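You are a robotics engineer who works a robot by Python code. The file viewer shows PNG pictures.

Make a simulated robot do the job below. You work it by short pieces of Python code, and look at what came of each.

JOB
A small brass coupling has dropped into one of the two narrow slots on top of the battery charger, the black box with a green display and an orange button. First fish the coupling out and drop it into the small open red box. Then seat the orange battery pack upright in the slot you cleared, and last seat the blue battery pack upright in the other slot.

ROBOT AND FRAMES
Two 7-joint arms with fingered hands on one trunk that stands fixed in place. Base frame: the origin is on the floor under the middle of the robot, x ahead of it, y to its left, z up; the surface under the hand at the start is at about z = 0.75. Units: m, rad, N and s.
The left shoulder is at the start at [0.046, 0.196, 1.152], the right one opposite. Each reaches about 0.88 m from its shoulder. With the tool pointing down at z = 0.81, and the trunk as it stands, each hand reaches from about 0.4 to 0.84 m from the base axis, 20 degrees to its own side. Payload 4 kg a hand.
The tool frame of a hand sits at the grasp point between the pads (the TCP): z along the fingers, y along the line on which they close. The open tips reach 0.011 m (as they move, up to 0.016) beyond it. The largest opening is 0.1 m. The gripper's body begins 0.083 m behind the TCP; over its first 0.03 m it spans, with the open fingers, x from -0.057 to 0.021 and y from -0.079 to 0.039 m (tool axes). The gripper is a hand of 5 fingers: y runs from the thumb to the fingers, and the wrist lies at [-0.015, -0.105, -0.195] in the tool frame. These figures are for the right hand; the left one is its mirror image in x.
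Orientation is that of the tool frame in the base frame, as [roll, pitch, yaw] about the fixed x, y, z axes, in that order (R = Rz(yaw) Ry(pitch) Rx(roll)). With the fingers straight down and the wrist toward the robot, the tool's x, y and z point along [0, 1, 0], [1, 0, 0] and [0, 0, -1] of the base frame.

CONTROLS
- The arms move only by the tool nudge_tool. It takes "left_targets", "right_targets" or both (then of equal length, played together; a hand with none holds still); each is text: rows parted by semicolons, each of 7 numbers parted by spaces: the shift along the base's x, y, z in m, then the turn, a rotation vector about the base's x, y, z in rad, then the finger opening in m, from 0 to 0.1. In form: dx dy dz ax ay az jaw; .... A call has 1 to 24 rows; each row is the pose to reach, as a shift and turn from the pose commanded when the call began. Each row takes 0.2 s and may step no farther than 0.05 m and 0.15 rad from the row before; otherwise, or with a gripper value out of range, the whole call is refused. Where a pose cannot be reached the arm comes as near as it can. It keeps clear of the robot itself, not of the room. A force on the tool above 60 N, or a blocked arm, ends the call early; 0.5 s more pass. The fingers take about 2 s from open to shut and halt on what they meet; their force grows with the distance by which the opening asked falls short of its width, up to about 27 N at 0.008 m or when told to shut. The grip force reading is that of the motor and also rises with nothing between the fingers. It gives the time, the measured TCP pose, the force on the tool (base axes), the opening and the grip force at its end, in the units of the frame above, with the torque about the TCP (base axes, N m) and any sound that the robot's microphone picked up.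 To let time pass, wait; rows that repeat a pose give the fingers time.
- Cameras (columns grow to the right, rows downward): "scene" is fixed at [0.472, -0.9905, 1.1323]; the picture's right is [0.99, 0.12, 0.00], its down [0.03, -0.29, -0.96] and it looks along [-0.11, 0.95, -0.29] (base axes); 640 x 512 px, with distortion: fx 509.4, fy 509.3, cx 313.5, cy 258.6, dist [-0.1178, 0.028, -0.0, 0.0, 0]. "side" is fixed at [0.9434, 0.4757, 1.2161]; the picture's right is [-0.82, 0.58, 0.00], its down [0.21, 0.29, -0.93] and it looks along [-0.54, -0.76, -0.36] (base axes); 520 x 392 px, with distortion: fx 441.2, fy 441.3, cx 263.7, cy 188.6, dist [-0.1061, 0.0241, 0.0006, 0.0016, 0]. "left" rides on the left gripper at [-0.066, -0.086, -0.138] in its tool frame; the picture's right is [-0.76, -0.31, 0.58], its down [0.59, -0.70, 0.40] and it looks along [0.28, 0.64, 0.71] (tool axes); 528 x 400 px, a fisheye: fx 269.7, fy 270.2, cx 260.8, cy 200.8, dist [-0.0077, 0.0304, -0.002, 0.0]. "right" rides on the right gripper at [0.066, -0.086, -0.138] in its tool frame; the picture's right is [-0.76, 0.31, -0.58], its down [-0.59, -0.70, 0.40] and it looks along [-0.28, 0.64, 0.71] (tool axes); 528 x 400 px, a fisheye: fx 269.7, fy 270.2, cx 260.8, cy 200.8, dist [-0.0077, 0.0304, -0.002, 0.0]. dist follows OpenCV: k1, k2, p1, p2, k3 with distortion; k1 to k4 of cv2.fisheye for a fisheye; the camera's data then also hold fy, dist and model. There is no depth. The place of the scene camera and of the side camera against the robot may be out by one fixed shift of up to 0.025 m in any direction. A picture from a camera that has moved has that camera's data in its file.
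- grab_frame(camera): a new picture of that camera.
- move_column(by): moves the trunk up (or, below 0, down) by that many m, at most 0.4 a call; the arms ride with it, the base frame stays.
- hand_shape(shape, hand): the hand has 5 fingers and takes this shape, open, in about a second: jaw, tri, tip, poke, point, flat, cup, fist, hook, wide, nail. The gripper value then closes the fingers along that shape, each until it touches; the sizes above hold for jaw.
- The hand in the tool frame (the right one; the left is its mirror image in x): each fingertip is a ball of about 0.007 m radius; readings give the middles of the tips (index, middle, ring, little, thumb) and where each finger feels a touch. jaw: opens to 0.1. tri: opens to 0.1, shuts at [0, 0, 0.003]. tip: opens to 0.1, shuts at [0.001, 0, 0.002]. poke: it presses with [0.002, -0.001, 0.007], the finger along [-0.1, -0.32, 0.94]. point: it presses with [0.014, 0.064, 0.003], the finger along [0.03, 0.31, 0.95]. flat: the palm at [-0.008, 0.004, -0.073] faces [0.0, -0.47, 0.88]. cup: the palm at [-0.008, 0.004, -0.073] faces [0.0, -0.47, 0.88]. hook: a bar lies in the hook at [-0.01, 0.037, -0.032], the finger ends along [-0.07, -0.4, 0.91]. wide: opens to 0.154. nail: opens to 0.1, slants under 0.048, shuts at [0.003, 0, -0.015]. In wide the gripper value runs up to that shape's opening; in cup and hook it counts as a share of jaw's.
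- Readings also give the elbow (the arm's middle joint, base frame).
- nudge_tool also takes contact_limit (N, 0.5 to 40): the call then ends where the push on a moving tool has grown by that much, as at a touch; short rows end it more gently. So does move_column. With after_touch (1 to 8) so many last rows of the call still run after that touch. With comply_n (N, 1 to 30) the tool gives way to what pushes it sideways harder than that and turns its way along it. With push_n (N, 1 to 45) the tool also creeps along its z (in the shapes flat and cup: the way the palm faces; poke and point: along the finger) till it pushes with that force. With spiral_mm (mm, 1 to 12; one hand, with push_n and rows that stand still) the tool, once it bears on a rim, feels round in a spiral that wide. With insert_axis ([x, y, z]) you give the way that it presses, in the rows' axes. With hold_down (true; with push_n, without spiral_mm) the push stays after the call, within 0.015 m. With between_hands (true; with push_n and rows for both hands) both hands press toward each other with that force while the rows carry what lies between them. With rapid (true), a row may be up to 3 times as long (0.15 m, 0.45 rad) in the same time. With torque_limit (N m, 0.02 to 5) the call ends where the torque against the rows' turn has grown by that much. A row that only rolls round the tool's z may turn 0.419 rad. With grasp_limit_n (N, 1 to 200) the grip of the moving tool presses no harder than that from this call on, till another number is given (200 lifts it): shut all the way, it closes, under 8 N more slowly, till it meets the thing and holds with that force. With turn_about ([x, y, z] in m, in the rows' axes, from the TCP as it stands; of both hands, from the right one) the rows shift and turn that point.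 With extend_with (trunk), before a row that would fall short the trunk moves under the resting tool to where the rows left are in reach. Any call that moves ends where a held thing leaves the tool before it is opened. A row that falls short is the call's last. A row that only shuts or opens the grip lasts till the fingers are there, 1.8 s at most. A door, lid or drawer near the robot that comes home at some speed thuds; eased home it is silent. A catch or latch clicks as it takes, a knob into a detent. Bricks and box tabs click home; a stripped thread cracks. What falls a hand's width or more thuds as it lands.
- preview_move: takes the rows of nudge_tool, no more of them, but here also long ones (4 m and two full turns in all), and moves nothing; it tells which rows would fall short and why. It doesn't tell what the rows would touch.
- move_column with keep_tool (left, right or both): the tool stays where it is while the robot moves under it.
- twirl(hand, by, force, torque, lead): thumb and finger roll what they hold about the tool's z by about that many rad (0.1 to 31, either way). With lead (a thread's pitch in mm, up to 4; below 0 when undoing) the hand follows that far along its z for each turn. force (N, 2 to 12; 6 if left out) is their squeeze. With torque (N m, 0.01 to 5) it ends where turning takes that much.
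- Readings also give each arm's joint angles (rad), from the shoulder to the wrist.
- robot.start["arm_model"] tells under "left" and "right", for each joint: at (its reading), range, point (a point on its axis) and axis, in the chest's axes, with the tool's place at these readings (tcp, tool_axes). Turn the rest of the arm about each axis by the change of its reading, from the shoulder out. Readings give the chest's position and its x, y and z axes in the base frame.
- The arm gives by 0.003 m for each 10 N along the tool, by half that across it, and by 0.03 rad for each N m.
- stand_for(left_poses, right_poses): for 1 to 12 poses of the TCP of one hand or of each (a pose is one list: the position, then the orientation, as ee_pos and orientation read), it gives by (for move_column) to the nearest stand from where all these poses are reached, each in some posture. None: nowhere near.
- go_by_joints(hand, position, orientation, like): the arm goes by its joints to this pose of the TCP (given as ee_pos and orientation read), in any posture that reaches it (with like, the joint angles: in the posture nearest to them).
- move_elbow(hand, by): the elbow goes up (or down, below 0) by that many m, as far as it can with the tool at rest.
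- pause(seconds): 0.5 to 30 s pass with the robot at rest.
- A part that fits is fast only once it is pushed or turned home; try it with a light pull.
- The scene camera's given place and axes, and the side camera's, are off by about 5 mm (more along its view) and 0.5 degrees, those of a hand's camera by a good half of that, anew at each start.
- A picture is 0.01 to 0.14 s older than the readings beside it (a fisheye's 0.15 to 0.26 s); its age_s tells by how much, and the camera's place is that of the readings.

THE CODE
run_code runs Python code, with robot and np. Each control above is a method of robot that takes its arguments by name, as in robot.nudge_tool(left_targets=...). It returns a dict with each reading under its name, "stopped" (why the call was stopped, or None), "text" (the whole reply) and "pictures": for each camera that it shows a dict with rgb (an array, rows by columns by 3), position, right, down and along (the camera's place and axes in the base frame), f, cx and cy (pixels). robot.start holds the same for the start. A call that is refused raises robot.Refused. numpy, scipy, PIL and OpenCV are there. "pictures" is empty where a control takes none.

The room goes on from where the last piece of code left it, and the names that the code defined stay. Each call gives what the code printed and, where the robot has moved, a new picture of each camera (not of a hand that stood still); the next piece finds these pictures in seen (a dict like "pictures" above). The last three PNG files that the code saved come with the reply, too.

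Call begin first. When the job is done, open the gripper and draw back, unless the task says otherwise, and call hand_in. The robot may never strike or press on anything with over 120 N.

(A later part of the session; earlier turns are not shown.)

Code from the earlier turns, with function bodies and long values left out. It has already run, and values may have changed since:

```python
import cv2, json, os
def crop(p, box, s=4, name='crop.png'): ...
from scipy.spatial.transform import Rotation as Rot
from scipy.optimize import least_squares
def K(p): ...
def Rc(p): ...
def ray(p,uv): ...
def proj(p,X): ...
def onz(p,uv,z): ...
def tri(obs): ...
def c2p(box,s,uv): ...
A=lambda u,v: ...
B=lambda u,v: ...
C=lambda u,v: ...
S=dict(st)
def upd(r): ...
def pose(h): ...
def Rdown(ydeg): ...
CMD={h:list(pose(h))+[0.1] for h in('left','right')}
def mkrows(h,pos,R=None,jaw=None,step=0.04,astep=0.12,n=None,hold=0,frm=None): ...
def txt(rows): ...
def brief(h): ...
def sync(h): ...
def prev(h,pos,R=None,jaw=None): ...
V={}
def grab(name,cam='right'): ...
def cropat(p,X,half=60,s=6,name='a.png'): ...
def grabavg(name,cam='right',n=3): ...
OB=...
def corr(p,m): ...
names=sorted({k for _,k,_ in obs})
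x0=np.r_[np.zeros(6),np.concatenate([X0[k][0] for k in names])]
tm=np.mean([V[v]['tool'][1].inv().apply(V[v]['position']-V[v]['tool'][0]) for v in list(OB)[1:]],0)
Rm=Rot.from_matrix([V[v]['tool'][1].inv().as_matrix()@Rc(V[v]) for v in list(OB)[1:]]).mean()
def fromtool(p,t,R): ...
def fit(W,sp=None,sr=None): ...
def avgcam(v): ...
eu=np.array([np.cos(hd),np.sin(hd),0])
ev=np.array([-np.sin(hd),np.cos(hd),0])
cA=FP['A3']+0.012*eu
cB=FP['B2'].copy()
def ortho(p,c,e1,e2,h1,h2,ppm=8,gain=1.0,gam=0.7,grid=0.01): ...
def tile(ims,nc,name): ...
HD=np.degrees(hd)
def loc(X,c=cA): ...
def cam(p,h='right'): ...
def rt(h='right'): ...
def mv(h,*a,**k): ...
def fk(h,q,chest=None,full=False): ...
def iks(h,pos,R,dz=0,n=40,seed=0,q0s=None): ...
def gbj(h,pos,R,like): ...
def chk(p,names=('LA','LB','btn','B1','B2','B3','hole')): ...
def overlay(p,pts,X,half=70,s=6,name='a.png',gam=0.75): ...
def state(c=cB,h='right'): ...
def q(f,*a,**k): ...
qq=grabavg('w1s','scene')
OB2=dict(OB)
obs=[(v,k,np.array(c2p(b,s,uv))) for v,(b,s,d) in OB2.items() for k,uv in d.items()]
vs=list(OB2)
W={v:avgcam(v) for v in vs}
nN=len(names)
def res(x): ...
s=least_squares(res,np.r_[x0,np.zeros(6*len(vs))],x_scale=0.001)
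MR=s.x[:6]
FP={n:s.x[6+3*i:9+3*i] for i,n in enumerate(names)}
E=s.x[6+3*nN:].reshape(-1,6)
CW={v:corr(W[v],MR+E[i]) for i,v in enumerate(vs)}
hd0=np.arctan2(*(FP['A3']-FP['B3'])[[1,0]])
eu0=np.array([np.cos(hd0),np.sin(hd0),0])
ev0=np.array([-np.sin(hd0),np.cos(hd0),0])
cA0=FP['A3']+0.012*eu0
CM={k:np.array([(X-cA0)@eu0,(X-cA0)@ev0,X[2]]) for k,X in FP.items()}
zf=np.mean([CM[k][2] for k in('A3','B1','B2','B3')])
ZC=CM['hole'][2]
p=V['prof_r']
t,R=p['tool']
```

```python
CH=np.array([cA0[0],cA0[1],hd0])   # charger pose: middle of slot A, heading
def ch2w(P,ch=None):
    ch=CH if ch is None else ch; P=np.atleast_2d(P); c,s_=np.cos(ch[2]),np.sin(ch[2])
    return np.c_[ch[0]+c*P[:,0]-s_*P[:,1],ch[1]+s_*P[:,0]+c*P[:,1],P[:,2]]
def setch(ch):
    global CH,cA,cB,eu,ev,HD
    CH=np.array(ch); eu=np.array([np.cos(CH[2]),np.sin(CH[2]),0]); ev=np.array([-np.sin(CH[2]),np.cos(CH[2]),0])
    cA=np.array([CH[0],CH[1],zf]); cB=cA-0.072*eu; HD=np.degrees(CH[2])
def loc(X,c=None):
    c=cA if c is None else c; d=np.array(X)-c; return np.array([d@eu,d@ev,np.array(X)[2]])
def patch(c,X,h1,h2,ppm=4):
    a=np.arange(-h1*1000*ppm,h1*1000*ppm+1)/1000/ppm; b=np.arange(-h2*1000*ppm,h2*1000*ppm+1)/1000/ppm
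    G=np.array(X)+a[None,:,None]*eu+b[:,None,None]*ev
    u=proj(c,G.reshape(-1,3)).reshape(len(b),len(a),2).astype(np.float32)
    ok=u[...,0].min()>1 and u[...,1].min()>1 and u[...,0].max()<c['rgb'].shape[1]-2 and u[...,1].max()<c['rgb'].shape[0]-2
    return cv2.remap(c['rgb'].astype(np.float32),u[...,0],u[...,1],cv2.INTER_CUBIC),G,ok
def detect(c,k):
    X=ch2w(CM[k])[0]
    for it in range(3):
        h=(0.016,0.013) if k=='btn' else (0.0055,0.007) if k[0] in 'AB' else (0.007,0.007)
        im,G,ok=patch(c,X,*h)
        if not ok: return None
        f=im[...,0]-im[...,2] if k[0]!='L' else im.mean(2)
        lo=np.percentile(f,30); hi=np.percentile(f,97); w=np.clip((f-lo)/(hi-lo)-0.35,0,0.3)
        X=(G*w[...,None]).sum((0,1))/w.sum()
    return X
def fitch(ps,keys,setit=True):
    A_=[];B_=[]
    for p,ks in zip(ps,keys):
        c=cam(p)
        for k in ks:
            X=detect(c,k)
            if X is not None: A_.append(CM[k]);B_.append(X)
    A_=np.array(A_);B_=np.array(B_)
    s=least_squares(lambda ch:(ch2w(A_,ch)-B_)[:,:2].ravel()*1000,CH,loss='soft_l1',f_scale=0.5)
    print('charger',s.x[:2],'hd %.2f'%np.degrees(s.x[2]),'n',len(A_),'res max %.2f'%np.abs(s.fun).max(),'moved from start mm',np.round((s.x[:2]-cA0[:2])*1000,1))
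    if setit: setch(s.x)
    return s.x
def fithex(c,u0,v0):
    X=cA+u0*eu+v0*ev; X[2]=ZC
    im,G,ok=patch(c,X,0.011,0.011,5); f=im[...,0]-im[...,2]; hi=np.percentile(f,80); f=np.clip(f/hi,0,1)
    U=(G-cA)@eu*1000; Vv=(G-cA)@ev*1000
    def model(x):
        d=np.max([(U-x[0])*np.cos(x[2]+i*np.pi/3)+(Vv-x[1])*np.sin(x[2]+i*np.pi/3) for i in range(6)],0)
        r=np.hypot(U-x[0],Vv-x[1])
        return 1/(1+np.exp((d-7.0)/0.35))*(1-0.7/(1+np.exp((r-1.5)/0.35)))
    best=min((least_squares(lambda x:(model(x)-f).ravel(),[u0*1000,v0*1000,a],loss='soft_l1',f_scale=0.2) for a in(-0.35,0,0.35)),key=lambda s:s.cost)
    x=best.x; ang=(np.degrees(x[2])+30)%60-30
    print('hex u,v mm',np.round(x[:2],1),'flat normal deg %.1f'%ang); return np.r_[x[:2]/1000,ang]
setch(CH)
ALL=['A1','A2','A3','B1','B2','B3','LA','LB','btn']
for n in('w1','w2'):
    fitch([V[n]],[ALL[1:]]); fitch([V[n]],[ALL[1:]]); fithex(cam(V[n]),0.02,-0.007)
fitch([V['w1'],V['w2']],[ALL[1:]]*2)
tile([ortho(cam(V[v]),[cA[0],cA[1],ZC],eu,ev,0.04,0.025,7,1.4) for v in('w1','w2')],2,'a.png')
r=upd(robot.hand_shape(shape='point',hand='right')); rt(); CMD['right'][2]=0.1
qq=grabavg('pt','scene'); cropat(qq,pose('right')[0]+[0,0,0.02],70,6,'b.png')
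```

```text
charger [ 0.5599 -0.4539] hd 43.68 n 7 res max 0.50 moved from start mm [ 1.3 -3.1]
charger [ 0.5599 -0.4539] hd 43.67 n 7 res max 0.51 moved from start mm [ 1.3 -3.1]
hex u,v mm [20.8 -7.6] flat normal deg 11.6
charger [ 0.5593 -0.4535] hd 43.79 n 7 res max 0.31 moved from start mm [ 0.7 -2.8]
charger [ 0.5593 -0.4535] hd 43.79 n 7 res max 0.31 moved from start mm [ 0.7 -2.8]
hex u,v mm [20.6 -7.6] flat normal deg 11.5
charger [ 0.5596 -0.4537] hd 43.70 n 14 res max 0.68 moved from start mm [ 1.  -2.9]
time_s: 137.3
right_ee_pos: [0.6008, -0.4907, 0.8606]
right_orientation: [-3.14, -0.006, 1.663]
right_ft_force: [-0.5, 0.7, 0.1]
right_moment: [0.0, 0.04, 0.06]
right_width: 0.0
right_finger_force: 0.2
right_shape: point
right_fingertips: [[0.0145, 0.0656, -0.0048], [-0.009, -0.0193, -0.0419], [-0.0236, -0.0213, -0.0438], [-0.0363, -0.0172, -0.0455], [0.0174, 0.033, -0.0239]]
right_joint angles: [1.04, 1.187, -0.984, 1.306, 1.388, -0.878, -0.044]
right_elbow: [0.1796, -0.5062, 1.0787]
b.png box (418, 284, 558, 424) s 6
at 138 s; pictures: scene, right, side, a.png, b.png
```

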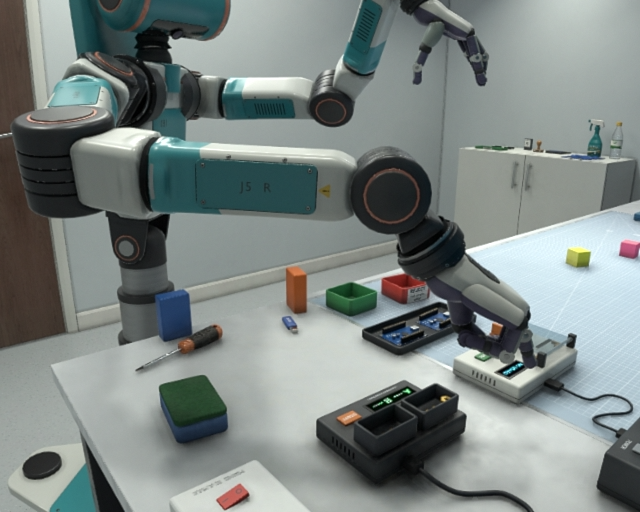

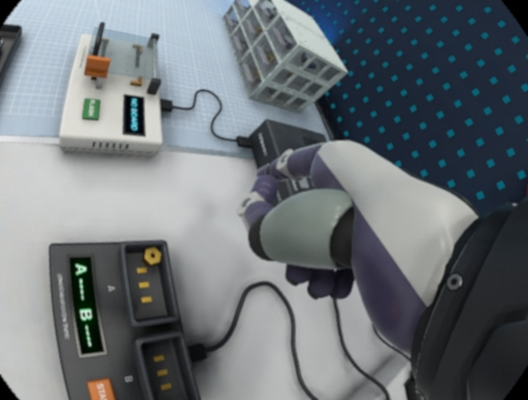

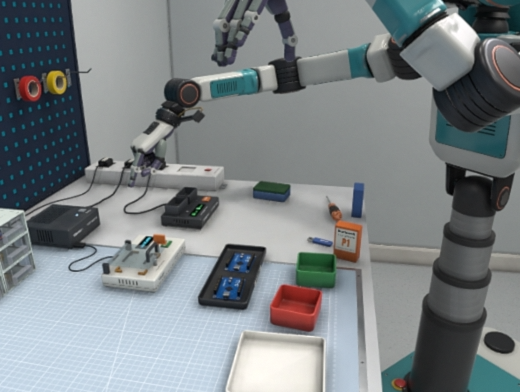

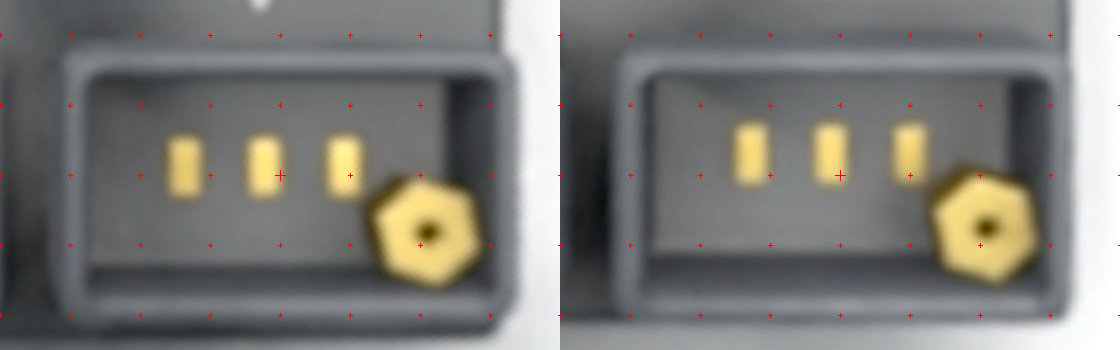

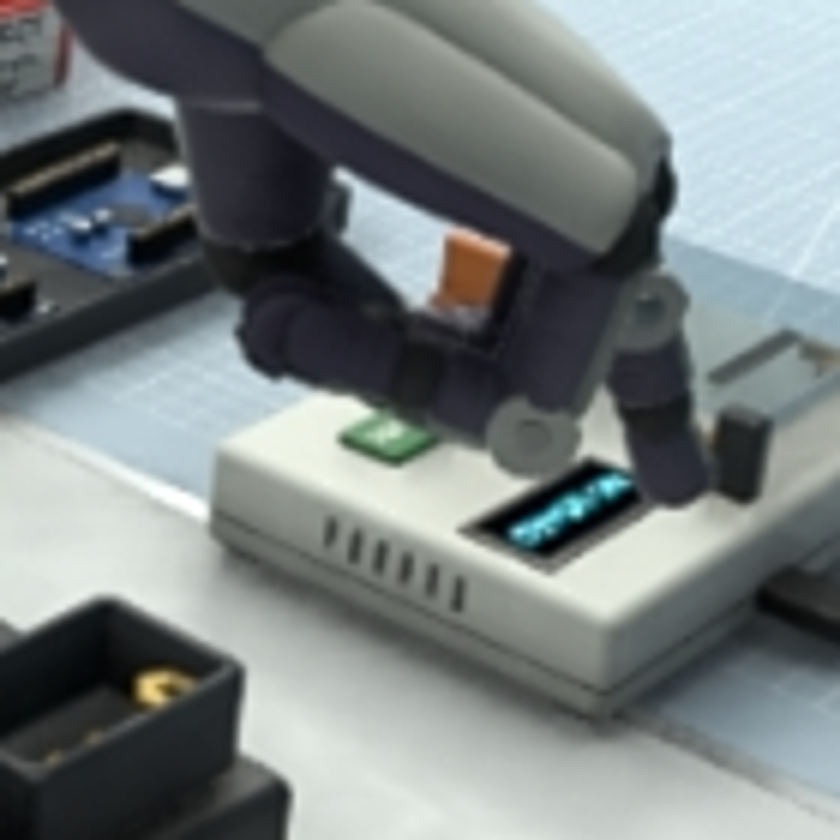

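```python
def W_(u,v,z): return np.array([*(cA+u*eu+v*ev)[:2],z])
def tipto(X,R,f=0): return np.array(X)-R.apply(np.array(S['right_fingertips'][f]))
Rp=Rdown(HD-90)
t=tipto(W_(0.0208,-0.0068,0.86),Rp); print(t)
prev('right',t,Rp)
q(mv,'right',t,Rp,hold=1); print(S['right_joint angles'],S['right_elbow']); state(cA)
q(mv,'right',tipto(W_(0.0208,-0.0068,0.822),Rp),step=0.012,hold=2); state(cA)
p=grabavg('pt1'); state(cA); print(S['right_fingertips'])
overlay(cam(p),ch2w(np.array([CM[k] for k in ALL])),W_(0,0.01,0.79),80,6,'a.png')
qq=grabavg('pt1s','scene'); cropat(qq,[cA[0]-0.01,cA[1],0.815],50,9,'b.png')
qq=grabavg('pt1d','side'); cropat(qq,[cA[0]-0.01,cA[1],0.815],40,10,'c.png')
```

```text
[ 0.5264 -0.4084  0.8567]
every row is in reach
right fingertips at the last pose, as now bent (base frame): [[0.581, -0.445, 0.86], [0.507, -0.402, 0.902], [0.495, -0.409, 0.906], [0.489, -0.419, 0.91], [0.561, -0.419, 0.882]]
[0.983, 1.21, -1.051, 1.894, 0.679, -1.456, 1.487] [0.1694, -0.5082, 1.0734]
tcp [  5.4  53.8 855.7] idx [ 19.   -8.6 858.9] thb [ 23.   23.4 880.1] F [-0.4, -0.3, 0.3] grip 0.1 w 0.0 touch None
tcp [  7.   55.6 820.1] idx [ 20.7  -6.8 823.2] thb [ 24.6  25.2 844.4] F [0.11, -0.01, -0.02] grip 0.0 w 0.0 touch None
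tcp [  6.9  55.6 820.3] idx [ 20.6  -6.9 823.4] thb [ 24.6  25.1 844.6] F [0.28, 0.17, -0.11] grip 0.0 w 0.0 touch None
[[0.0135, 0.0625, -0.0033], [-0.0086, -0.0193, -0.0453], [-0.0236, -0.0217, -0.0502], [-0.0332, -0.0198, -0.0535], [0.0176, 0.0304, -0.0244]]
a.png box (174, 141, 334, 301) s 6
b.png box (381, 338, 481, 438) s 9
c.png box (135, 157, 215, 237) s 10
at 143 s; pictures: scene, right, side, a.png, b.png, c.png
```

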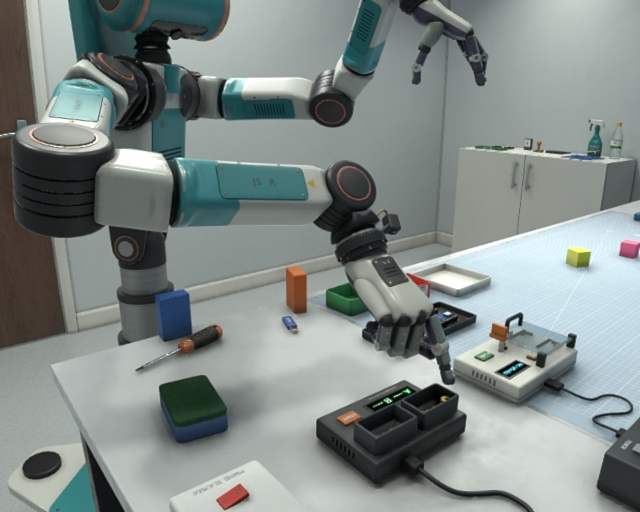

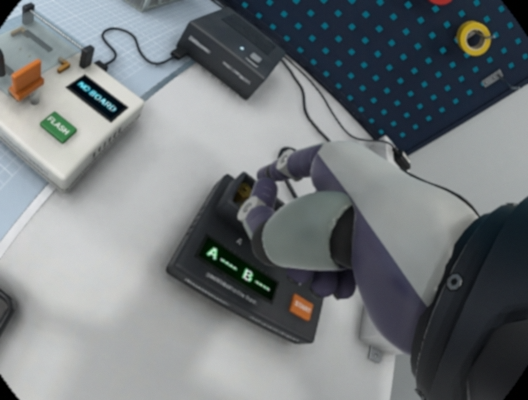

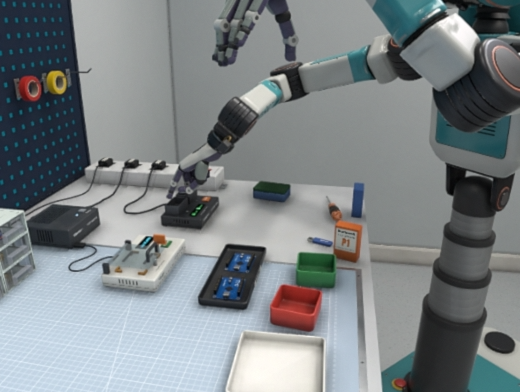

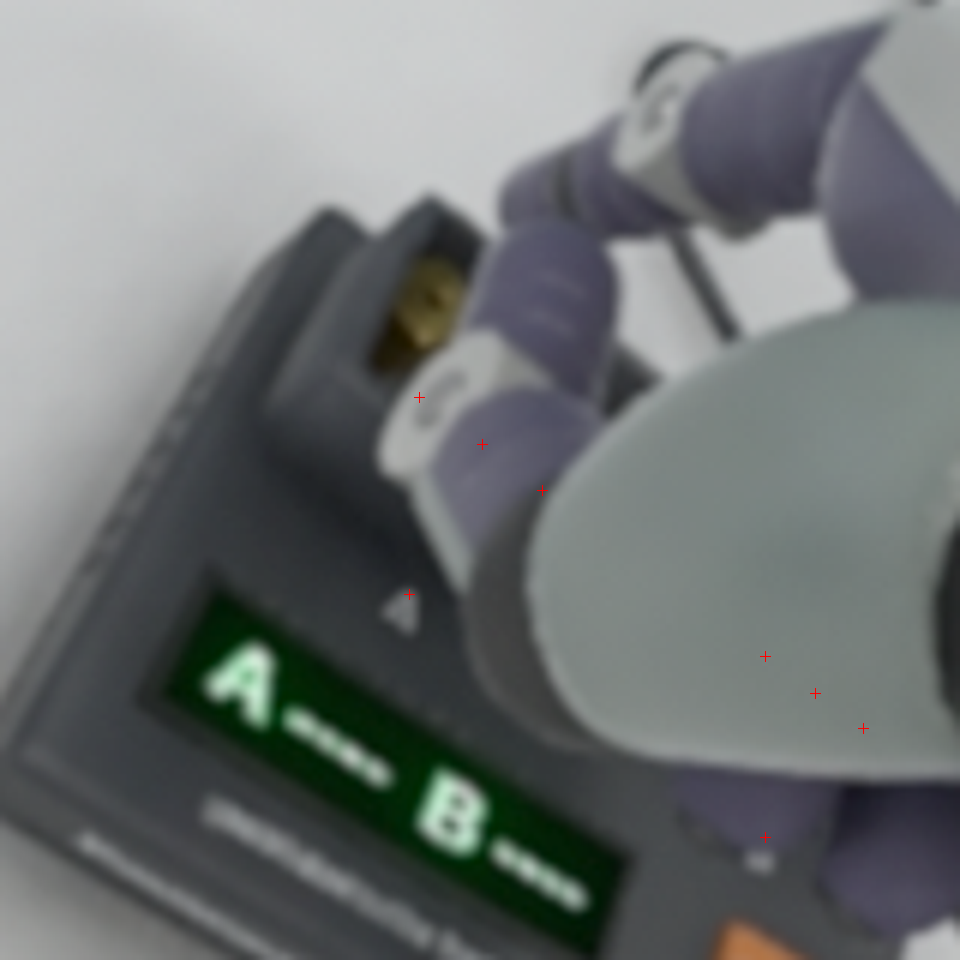

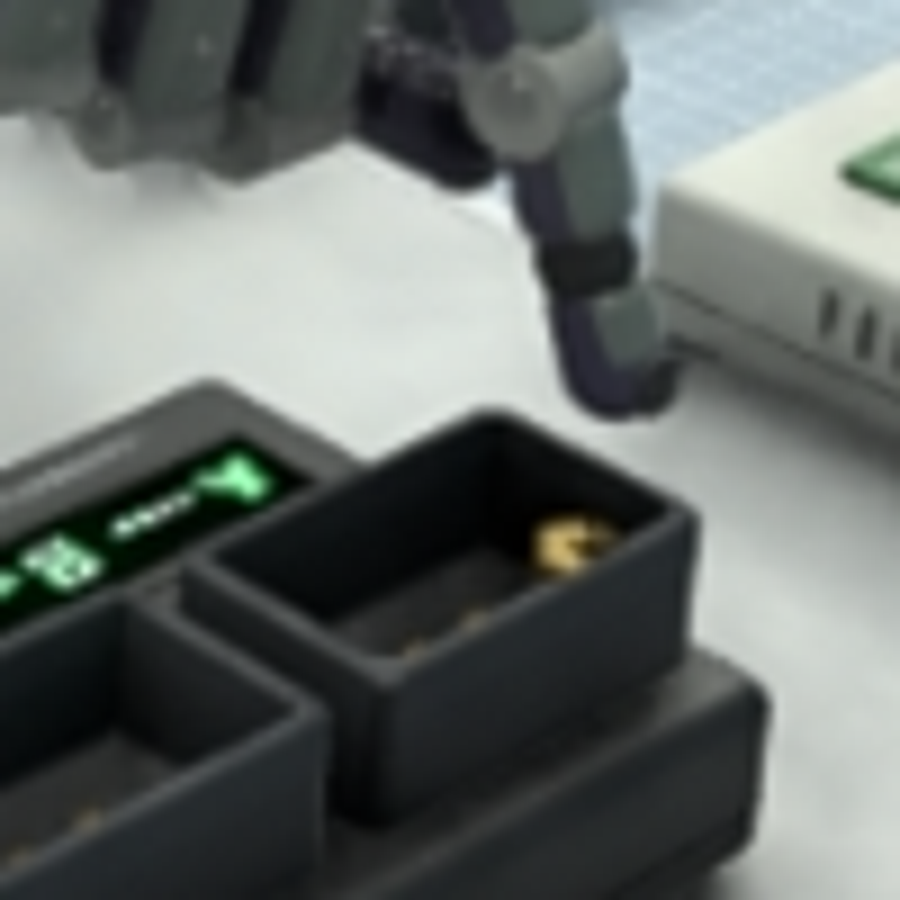

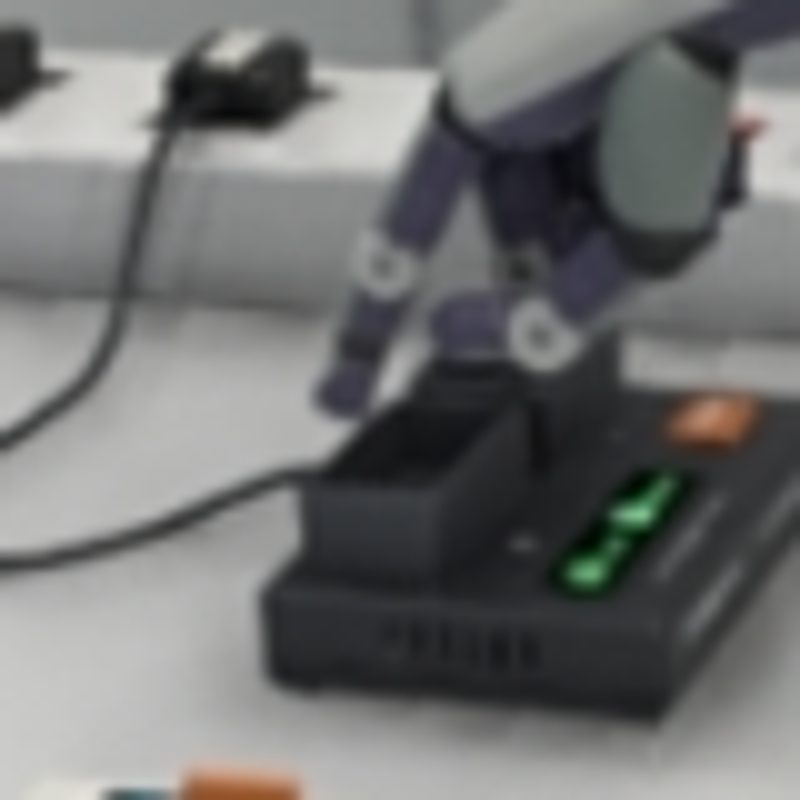

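```python
chsave=CH.copy(); setch([cA0[0],cA0[1],hd0])
for k,d in dict(DA=dict(v3=((37,235),4,(352,55)),v4=((64,240),4,(540,168)),v6=((18,221),4,(168,133)),v7=((30,156),4,(117,238))),
                DB=dict(v3=((37,235),4,(266,193)),v4=((64,240),4,(406,205)),v6=((18,221),4,(184,307)),v7=((30,156),4,(177,385)))).items():
    X,e=tri([(CW[v],c2p(*a)) for v,a in d.items()]); CM[k]=loc(X); print(k,CM[k],e)
def detect(c,k):
    X=ch2w(CM[k])[0]
    for it in range(4):
        h=(0.016,0.013) if k=='btn' else (0.0055,0.007) if k[0] in 'AB' else (0.0056,0.008) if k[0]=='D' else (0.007,0.007)
        im,G,ok=patch(c,X,*h)
        if not ok: return None
        f=im.mean(2) if k[0]=='L' else im[...,1] if k[0]=='D' else im[...,0]-im[...,2]
        lo=np.percentile(f,30); hi=np.percentile(f,97); w=np.clip((f-lo)/(hi-lo)-0.35,0,0.3)
        X=(G*w[...,None]).sum((0,1))/w.sum()
    return X
for k in('DA','DB','LA','LB','btn'):
    L=np.array([loc(X) for X in [detect(CW[v],k) for v in('v2','v3','v4','v6','v7')] if X is not None]); print(k,CM[k],L.mean(0),L.std(0)); CM[k]=L.mean(0)
setch(chsave); ALL=ALL+['DA','DB']
fitch([V['w1'],V['w2']],[ALL[1:]]*2); CHg=CH.copy()
fitch([V['pt1']],[['LA','btn','DA','DB']]); fitch([V['pt1']],[['LA','btn','DA','DB']]); state(cA)
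overlay(cam(V['pt1']),np.vstack([ch2w(np.array([CM[k] for k in ALL])),W_(0.0207,-0.0076,ZC)]),W_(-0.02,0.01,0.79),95,5,'a.png')
```

```text
DA [0.0171 0.0499 0.7778] [0.0007 0.0005 0.0003 0.0007]
DB [-0.0182  0.0498  0.7803] [0.0002 0.0002 0.0001 0.0001]
DA [0.0171 0.0499 0.7778] [0.0174 0.0499 0.7778] [0.0002 0.0003 0.    ]
DB [-0.0182  0.0498  0.7803] [-0.0182  0.0497  0.7803] [0.0001 0.0002 0.    ]
LA [-0.0003  0.0268  0.7803] [-0.0002  0.027   0.7803] [0.0001 0.0001 0.    ]
LB [-0.072   0.0269  0.7805] [-0.0719  0.027   0.7805] [0.0001 0.0001 0.    ]
btn [-0.0809  0.05    0.7818] [-0.0809  0.0502  0.7818] [0.0001 0.0001 0.    ]
charger [ 0.5595 -0.4537] hd 43.86 n 18 res max 0.61 moved from start mm [ 0.9 -2.9]
charger [ 0.5575 -0.4526] hd 43.61 n 4 res max 2.24 moved from start mm [-1.1 -1.8]
charger [ 0.5575 -0.4526] hd 43.61 n 4 res max 2.24 moved from start mm [-1.1 -1.8]
tcp [  6.5  51.5 821.7] idx [ 20.3 -10.9 824.8] thb [ 24.2  21.1 846. ] F [-0.38, 0.17, 0.34] grip 0.1 w 0.0 touch None
a.png box (177, 141, 367, 331) s 5
at 143 s; pictures: a.png
```

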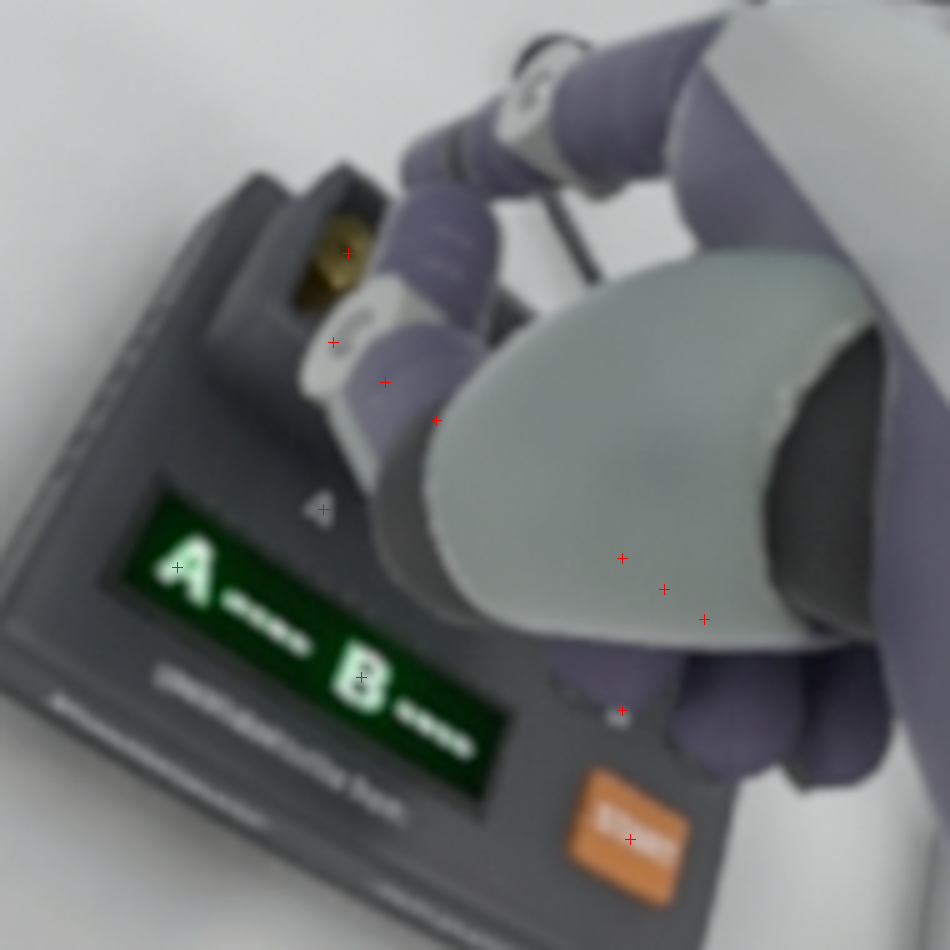

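```python
chsave=CH.copy(); setch([cA0[0],cA0[1],hd0]); CM['DA'][2]=0.7803
L=np.array([loc(X) for X in [detect(CW[v],'DA') for v in('v2','v3','v4','v6','v7')] if X is not None]); print(L.mean(0),L.std(0)); CM['DA']=L.mean(0)
setch(chsave)
c0=cam(V['pt1'])
print('cmd',loc(CMD['right'][0]))
for i in range(10):
    upd(robot.pause(seconds=0.7)); p=robot.grab_frame(camera='right')['pictures']['right']
    c=dict(c0); c['rgb']=p['rgb']
    d=np.mean([loc(detect(c,k))-CM[k] for k in('LA','DA','DB')],0)
    print(np.round(loc(pose('right')[0])*1000,1),np.round((pose('right')[1]*Rp.inv()).as_rotvec()*1000,1),'cam',np.round(loc(p['position'])*1000,1),'img shift',np.round(-d[:2]*1000,2),S['right_joint angles'])
```

```text
[0.0165 0.0499 0.7803] [0.0001 0.0001 0.    ]
cmd [0.008  0.0534 0.8187]
[  6.6  51.4 821.8] [3.3 0.4 3.3] cam [ 74.5 139.4 958.8] img shift [ 0.68 -0.2 ] [0.925, 1.183, -1.072, 1.855, 0.623, -1.398, 1.52]
[  6.8  51.6 821.7] [4.  1.  3.3] cam [ 74.7 139.5 958.7] img shift [-0.88 -0.  ] [0.925, 1.183, -1.072, 1.855, 0.623, -1.398, 1.52]
[  6.8  51.6 821.7] [4.  1.  3.3] cam [ 74.7 139.5 958.7] img shift [-0.85  0.14] [0.925, 1.182, -1.072, 1.855, 0.623, -1.398, 1.52]
[  7.8  52.8 820.3] [4.  1.  3.3] cam [ 73.4 139.5 958.2] img shift [0.16 0.53] [0.925, 1.182, -1.072, 1.855, 0.621, -1.398, 1.52]
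[  6.2  52.1 819.6] [1.2 2.5 1.3] cam [ 73.3 138.5 959.3] img shift [-0.71  0.19] [0.925, 1.183, -1.07, 1.855, 0.623, -1.398, 1.522]
[  6.3  51.9 819.6] [1.2 2.5 1.3] cam [ 73.3 138.4 959.2] img shift [-0.94  0.05] [0.925, 1.183, -1.07, 1.855, 0.623, -1.398, 1.522]
[  6.3  52.  819.6] [1.2 2.5 1.3] cam [ 73.4 138.5 959.2] img shift [-0.89  0.12] [0.925, 1.183, -1.07, 1.855, 0.623, -1.398, 1.522]
[  6.3  52.  819.6] [1.2 2.5 1.3] cam [ 73.4 138.5 959.2] img shift [-0.89  0.12] [0.925, 1.183, -1.07, 1.855, 0.623, -1.398, 1.522]
[  5.8  52.2 820. ] [3.3 3.2 3.3] cam [ 72.9 140.5 959.1] img shift [-1.29  0.36] [0.927, 1.18, -1.07, 1.854, 0.623, -1.398, 1.518]
[  8.5  51.2 820.5] [0.5 1.8 5.3] cam [ 74.8 140.4 958.8] img shift [ 0.58 -0.21] [0.927, 1.178, -1.07, 1.852, 0.621, -1.398, 1.517]
at 150 s; pictures: scene, side
```

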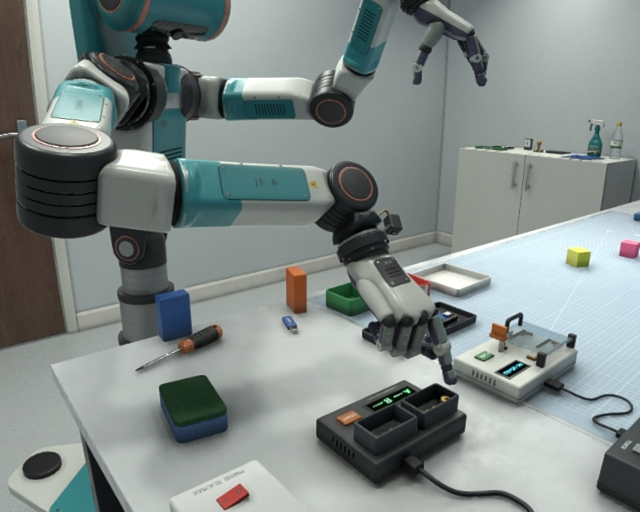

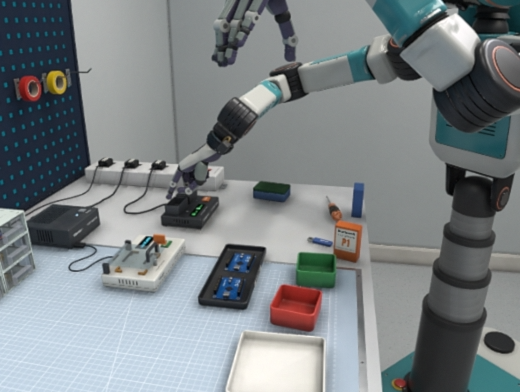

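```python
def rel(p,keys,verbose=True):
    # TCP pose in the charger frame, from one picture (tilt and height tied to the readings)
    c0=cam(p); c=c0
    for it in range(2):
        ks=[];uv=[]
        for k in keys:
            X=detect(c,k)
            if X is not None: ks.append(k); uv.append(proj(c,X)[0])
        uv=np.array(uv); Xs=ch2w(np.array([CM[k] for k in ks]))
        def mk(x):
            c=dict(c0); c['position']=c0['position']+x[:3]; c['right'],c['down'],c['along']=(Rot.from_rotvec(x[3:]).as_matrix()@Rc(c0)).T; return c
        s=least_squares(lambda x:np.r_[((proj(mk(x),Xs)-uv)/0.3).ravel(),x/np.array([.01,.01,.0008,.002,.002,.03])],np.zeros(6),x_scale=0.001,loss='soft_l1',f_scale=2)
        c=mk(s.x)
    # back to the tool
    Rn=Rc(c)@Rot.from_rotvec(MR[3:]).as_matrix().T; pn=c['position']-Rn@MR[:3]
    Rt=Rot.from_matrix(Rn)*Rm.inv(); t=pn-Rt.apply(tm)
    f=t+Rt.apply(p['tips'])
    if verbose: print('rel tcp',np.round(loc(t)*1000,1),'idx',np.round(loc(f[0])*1000,1),'thb',np.round(loc(f[4])*1000,1),'hd %.1f'%((np.degrees(Rt.as_euler('xyz')[2])-90-HD+180)%360-180),'px res %.2f'%(np.abs(s.fun[:2*len(ks)]).max()*0.3),'corr',np.round(s.x*1000,1))
    return t,Rt,c
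KP=['LA','btn','DA','DB']
p=grabavg('pt2',n=1); t,Rt,c=rel(p,KP)
tip=loc(t+Rt.apply(p['tips'][0]))
q(mv,'right',CMD['right'][0]+(0.0205-tip[0])*eu+(-0.0063-tip[1])*ev+[0,0,0.813-tip[2]],step=0.004,hold=3)
p=grabavg('pt3',n=1); t,Rt,c=rel(p,KP); state(cA)
overlay(c,np.vstack([ch2w(np.array([CM[k] for k in ALL])),W_(0.0207,-0.0076,ZC),t+Rt.apply(p['tips'][0])]),W_(0,0.01,0.79),70,6,'a.png')
qq=grabavg('pt1s','scene'); cropat(qq,[cA[0],cA[1],0.805],40,10,'b.png')
qq=grabavg('pt1d','side'); cropat(qq,[cA[0]-0.01,cA[1],0.815],40,10,'c.png')
```

```text
rel tcp [  8.5  53.6 820.7] idx [ 22.3  -8.8 823.9] thb [ 26.3  23.3 845.1] hd -89.7 px res 0.80 corr [-0.5  1.3  0.  -0.2 -0.2 -0.5]
rel tcp [  5.2  56.5 807.2] idx [ 19.2  -5.9 810.4] thb [ 23.1  26.2 831.6] hd -89.6 px res 7.48 corr [-1.3  0.3 -0.  -0.6  0.4  3.3]
tcp [  6.3  55.  807.3] idx [ 20.1  -7.4 810.4] thb [ 24.1  24.6 831.6] F [0.02, 0.19, -0.14] grip 0.0 w 0.0 touch None
a.png box (192, 144, 332, 284) s 6
b.png box (397, 355, 477, 435) s 10
c.png box (136, 157, 216, 237) s 10
at 155 s; pictures: scene, right, side, a.png, b.png, c.png
```

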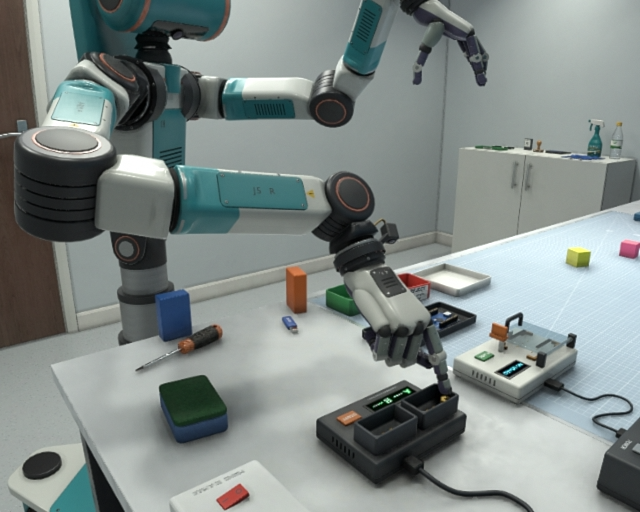

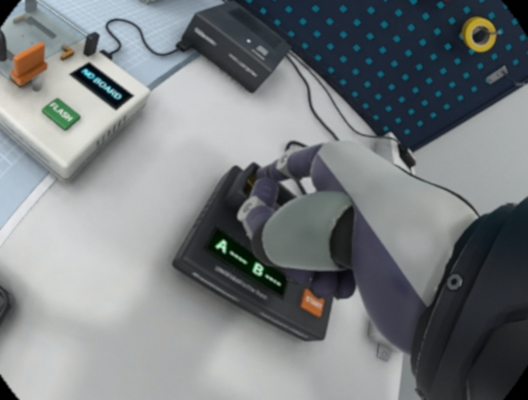

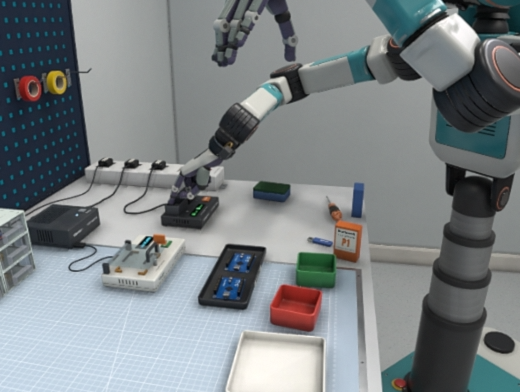

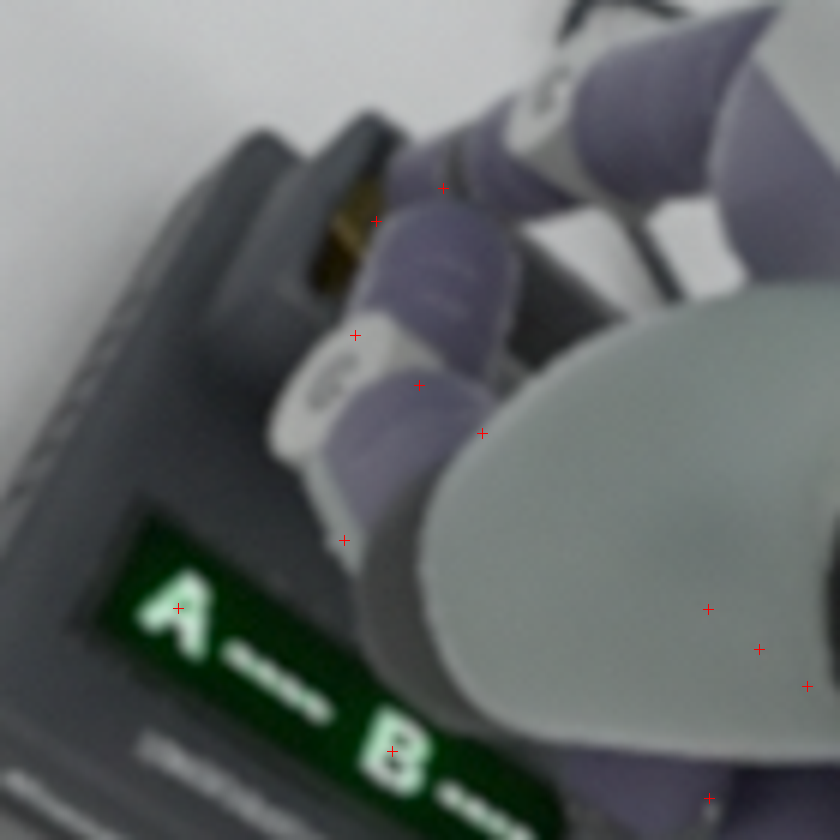

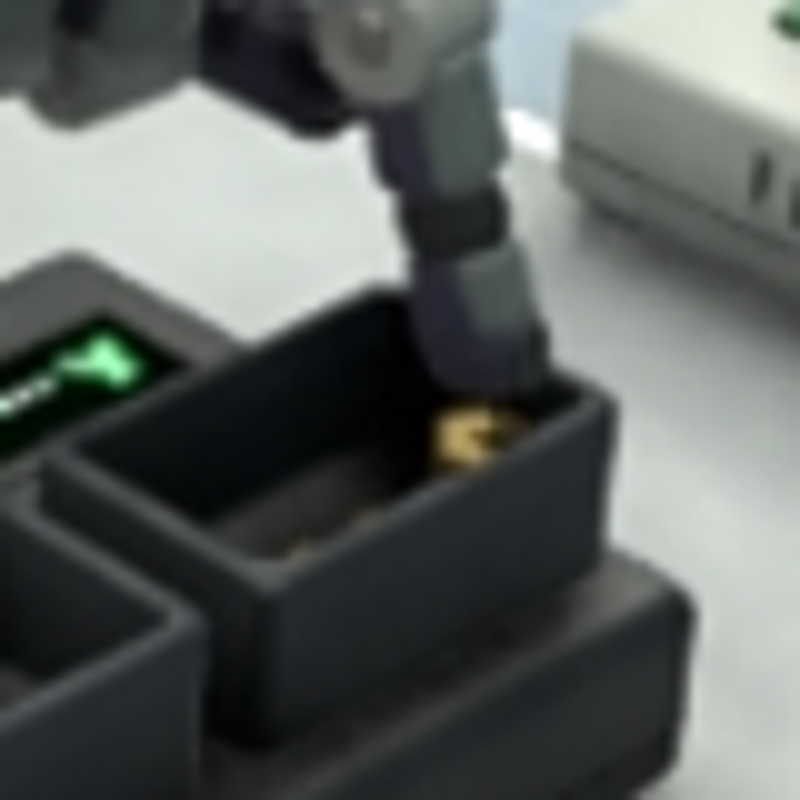

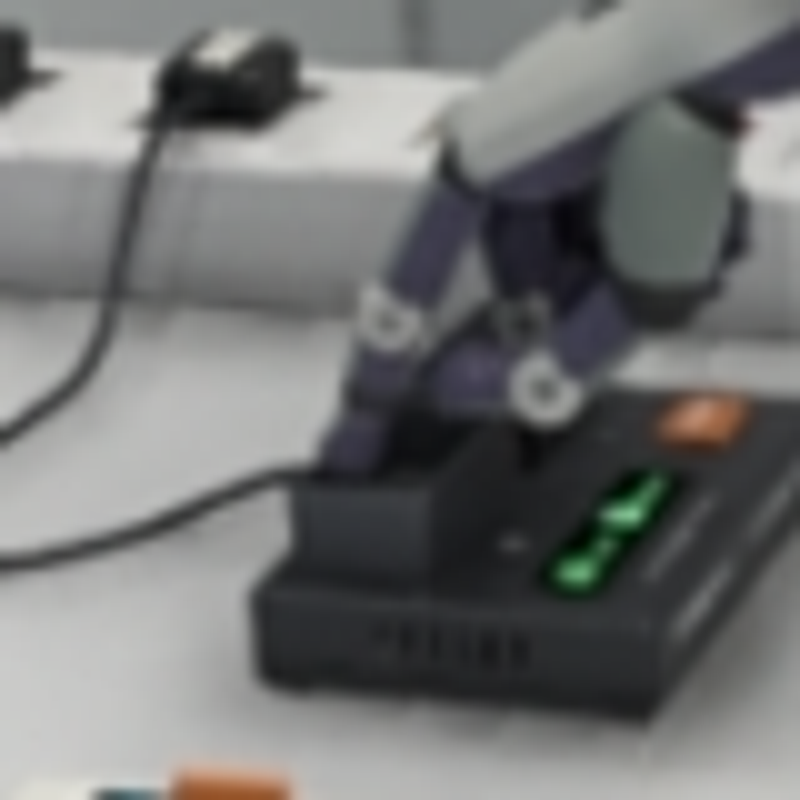

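```python
KP=['btn','DA','DB']
r=q(mv,'right',CMD['right'][0]+0.0007*eu+[0,0,-0.013],step=0.001,contact_limit=1.5); state(cA)
p=grabavg('pt4',n=1); t,Rt,c=rel(p,KP); state(cA)
qq=grabavg('pt1s','scene'); cropat(qq,[cA[0],cA[1],0.805],40,10,'b.png'); state(cA)
```

```text
stopped: stopped in row 12 (right hand): the force on the tool changed by as much as was asked; the
tcp [  6.2  56.1 799.5] idx [ 20.4  -6.9 803.4] thb [ 23.9  25.7 823.9] F [0.4, 0.0, 1.6] grip 0.1 w 0.0 touch [(0, [20.3, -7.0, 797.6])]
rel tcp [  5.3  56.2 797.6] idx [ 21.2  -5.6 800.3] thb [ 23.8  26.3 822. ] hd -88.2 px res 0.43 corr [-4.4 -1.  -1.7  1.6 -0.6 26.7]
tcp [  7.2  54.6 799.8] idx [ 21.4  -7.6 802.5] thb [ 24.9  24.3 824.2] F [0.04, -0.28, 1.61] grip 0.0 w 0.0 touch [(0, [21.3, -7.2, 797.2])]
b.png box (397, 355, 477, 435) s 10
tcp [  7.3  56.3 799.5] idx [ 21.6  -6.  802.2] thb [ 25.1  25.9 823.9] F [0.14, -0.55, 1.99] grip 0.0 w 0.0 touch [(0, [21.5, -6.0, 798.2])]
at 159 s; pictures: scene, right, side, b.png
```

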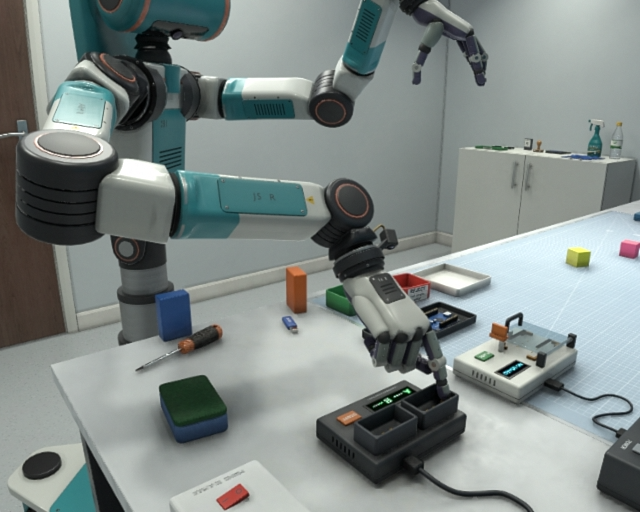

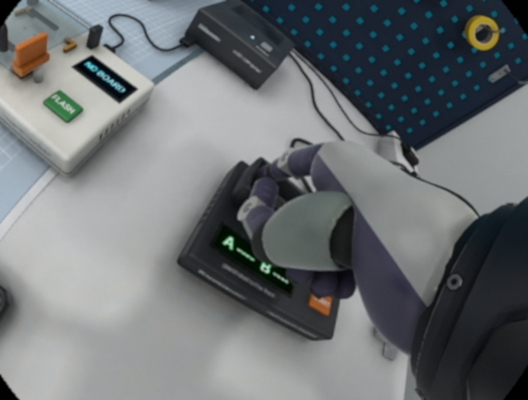

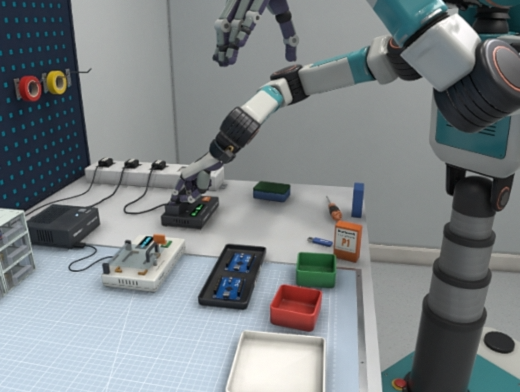

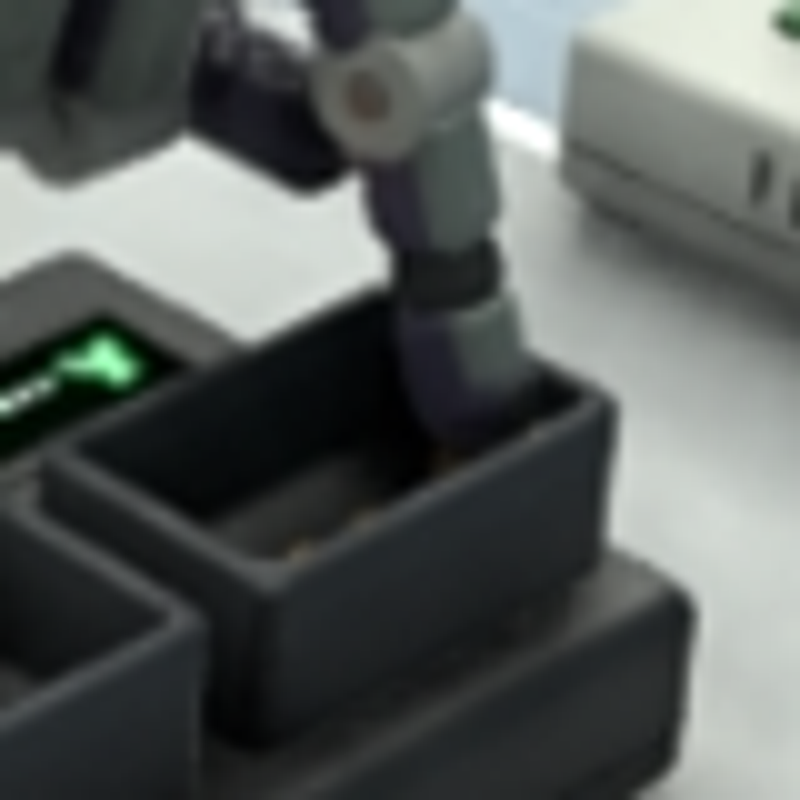

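```python
dd=-0.93*eu+0.37*ev
ims=[]
for i in range(3):
    q(mv,'right',CMD['right'][0]+0.002*dd,step=0.0007,hold=3); state(cA)
    qq=grabavg('x','scene',n=2); u=proj(qq,[cA[0],cA[1],0.805])[0].round().astype(int)
    im=qq['rgb'][u[1]-20:u[1]+25,u[0]-30:u[0]+25]; ims.append(cv2.resize((((im/255.)**0.6)*255).astype(np.uint8),None,fx=9,fy=9,interpolation=cv2.INTER_CUBIC))
tile(ims,2,'a.png'); state(cA)
```

```text
tcp [  4.2  55.  798.9] idx [ 17.2  -5.6 802. ] thb [ 21.9  24.6 823.2] F [0.05, 0.02, 0.25] grip 0.1 w 0.093 touch [(0, [18.5, -6.6, 794.3])]
tcp [  0.   57.6 799.4] idx [ 14.7  -3.4 803.3] thb [ 17.8  27.3 823.8] F [-0.06, 0.0, 1.35] grip 0.0 w 0.0931 touch [(0, [15.1, -4.2, 796.7])]
tcp [  1.   56.9 799.3] idx [ 14.3  -5.9 802.8] thb [ 18.8  26.6 823.8] F [0.12, -0.04, 0.98] grip 0.1 w 0.0001 touch [(0, [15.5, -6.3, 796.9])]
tcp [  0.9  57.  799. ] idx [ 15.1  -4.8 803.4] thb [ 18.7  26.7 823.4] F [-0.03, -0.28, 0.97] grip 0.1 w 0.0933 touch [(0, [14.7, -6.5, 797.6])]
at 167 s; pictures: scene, right, side, a.png
```

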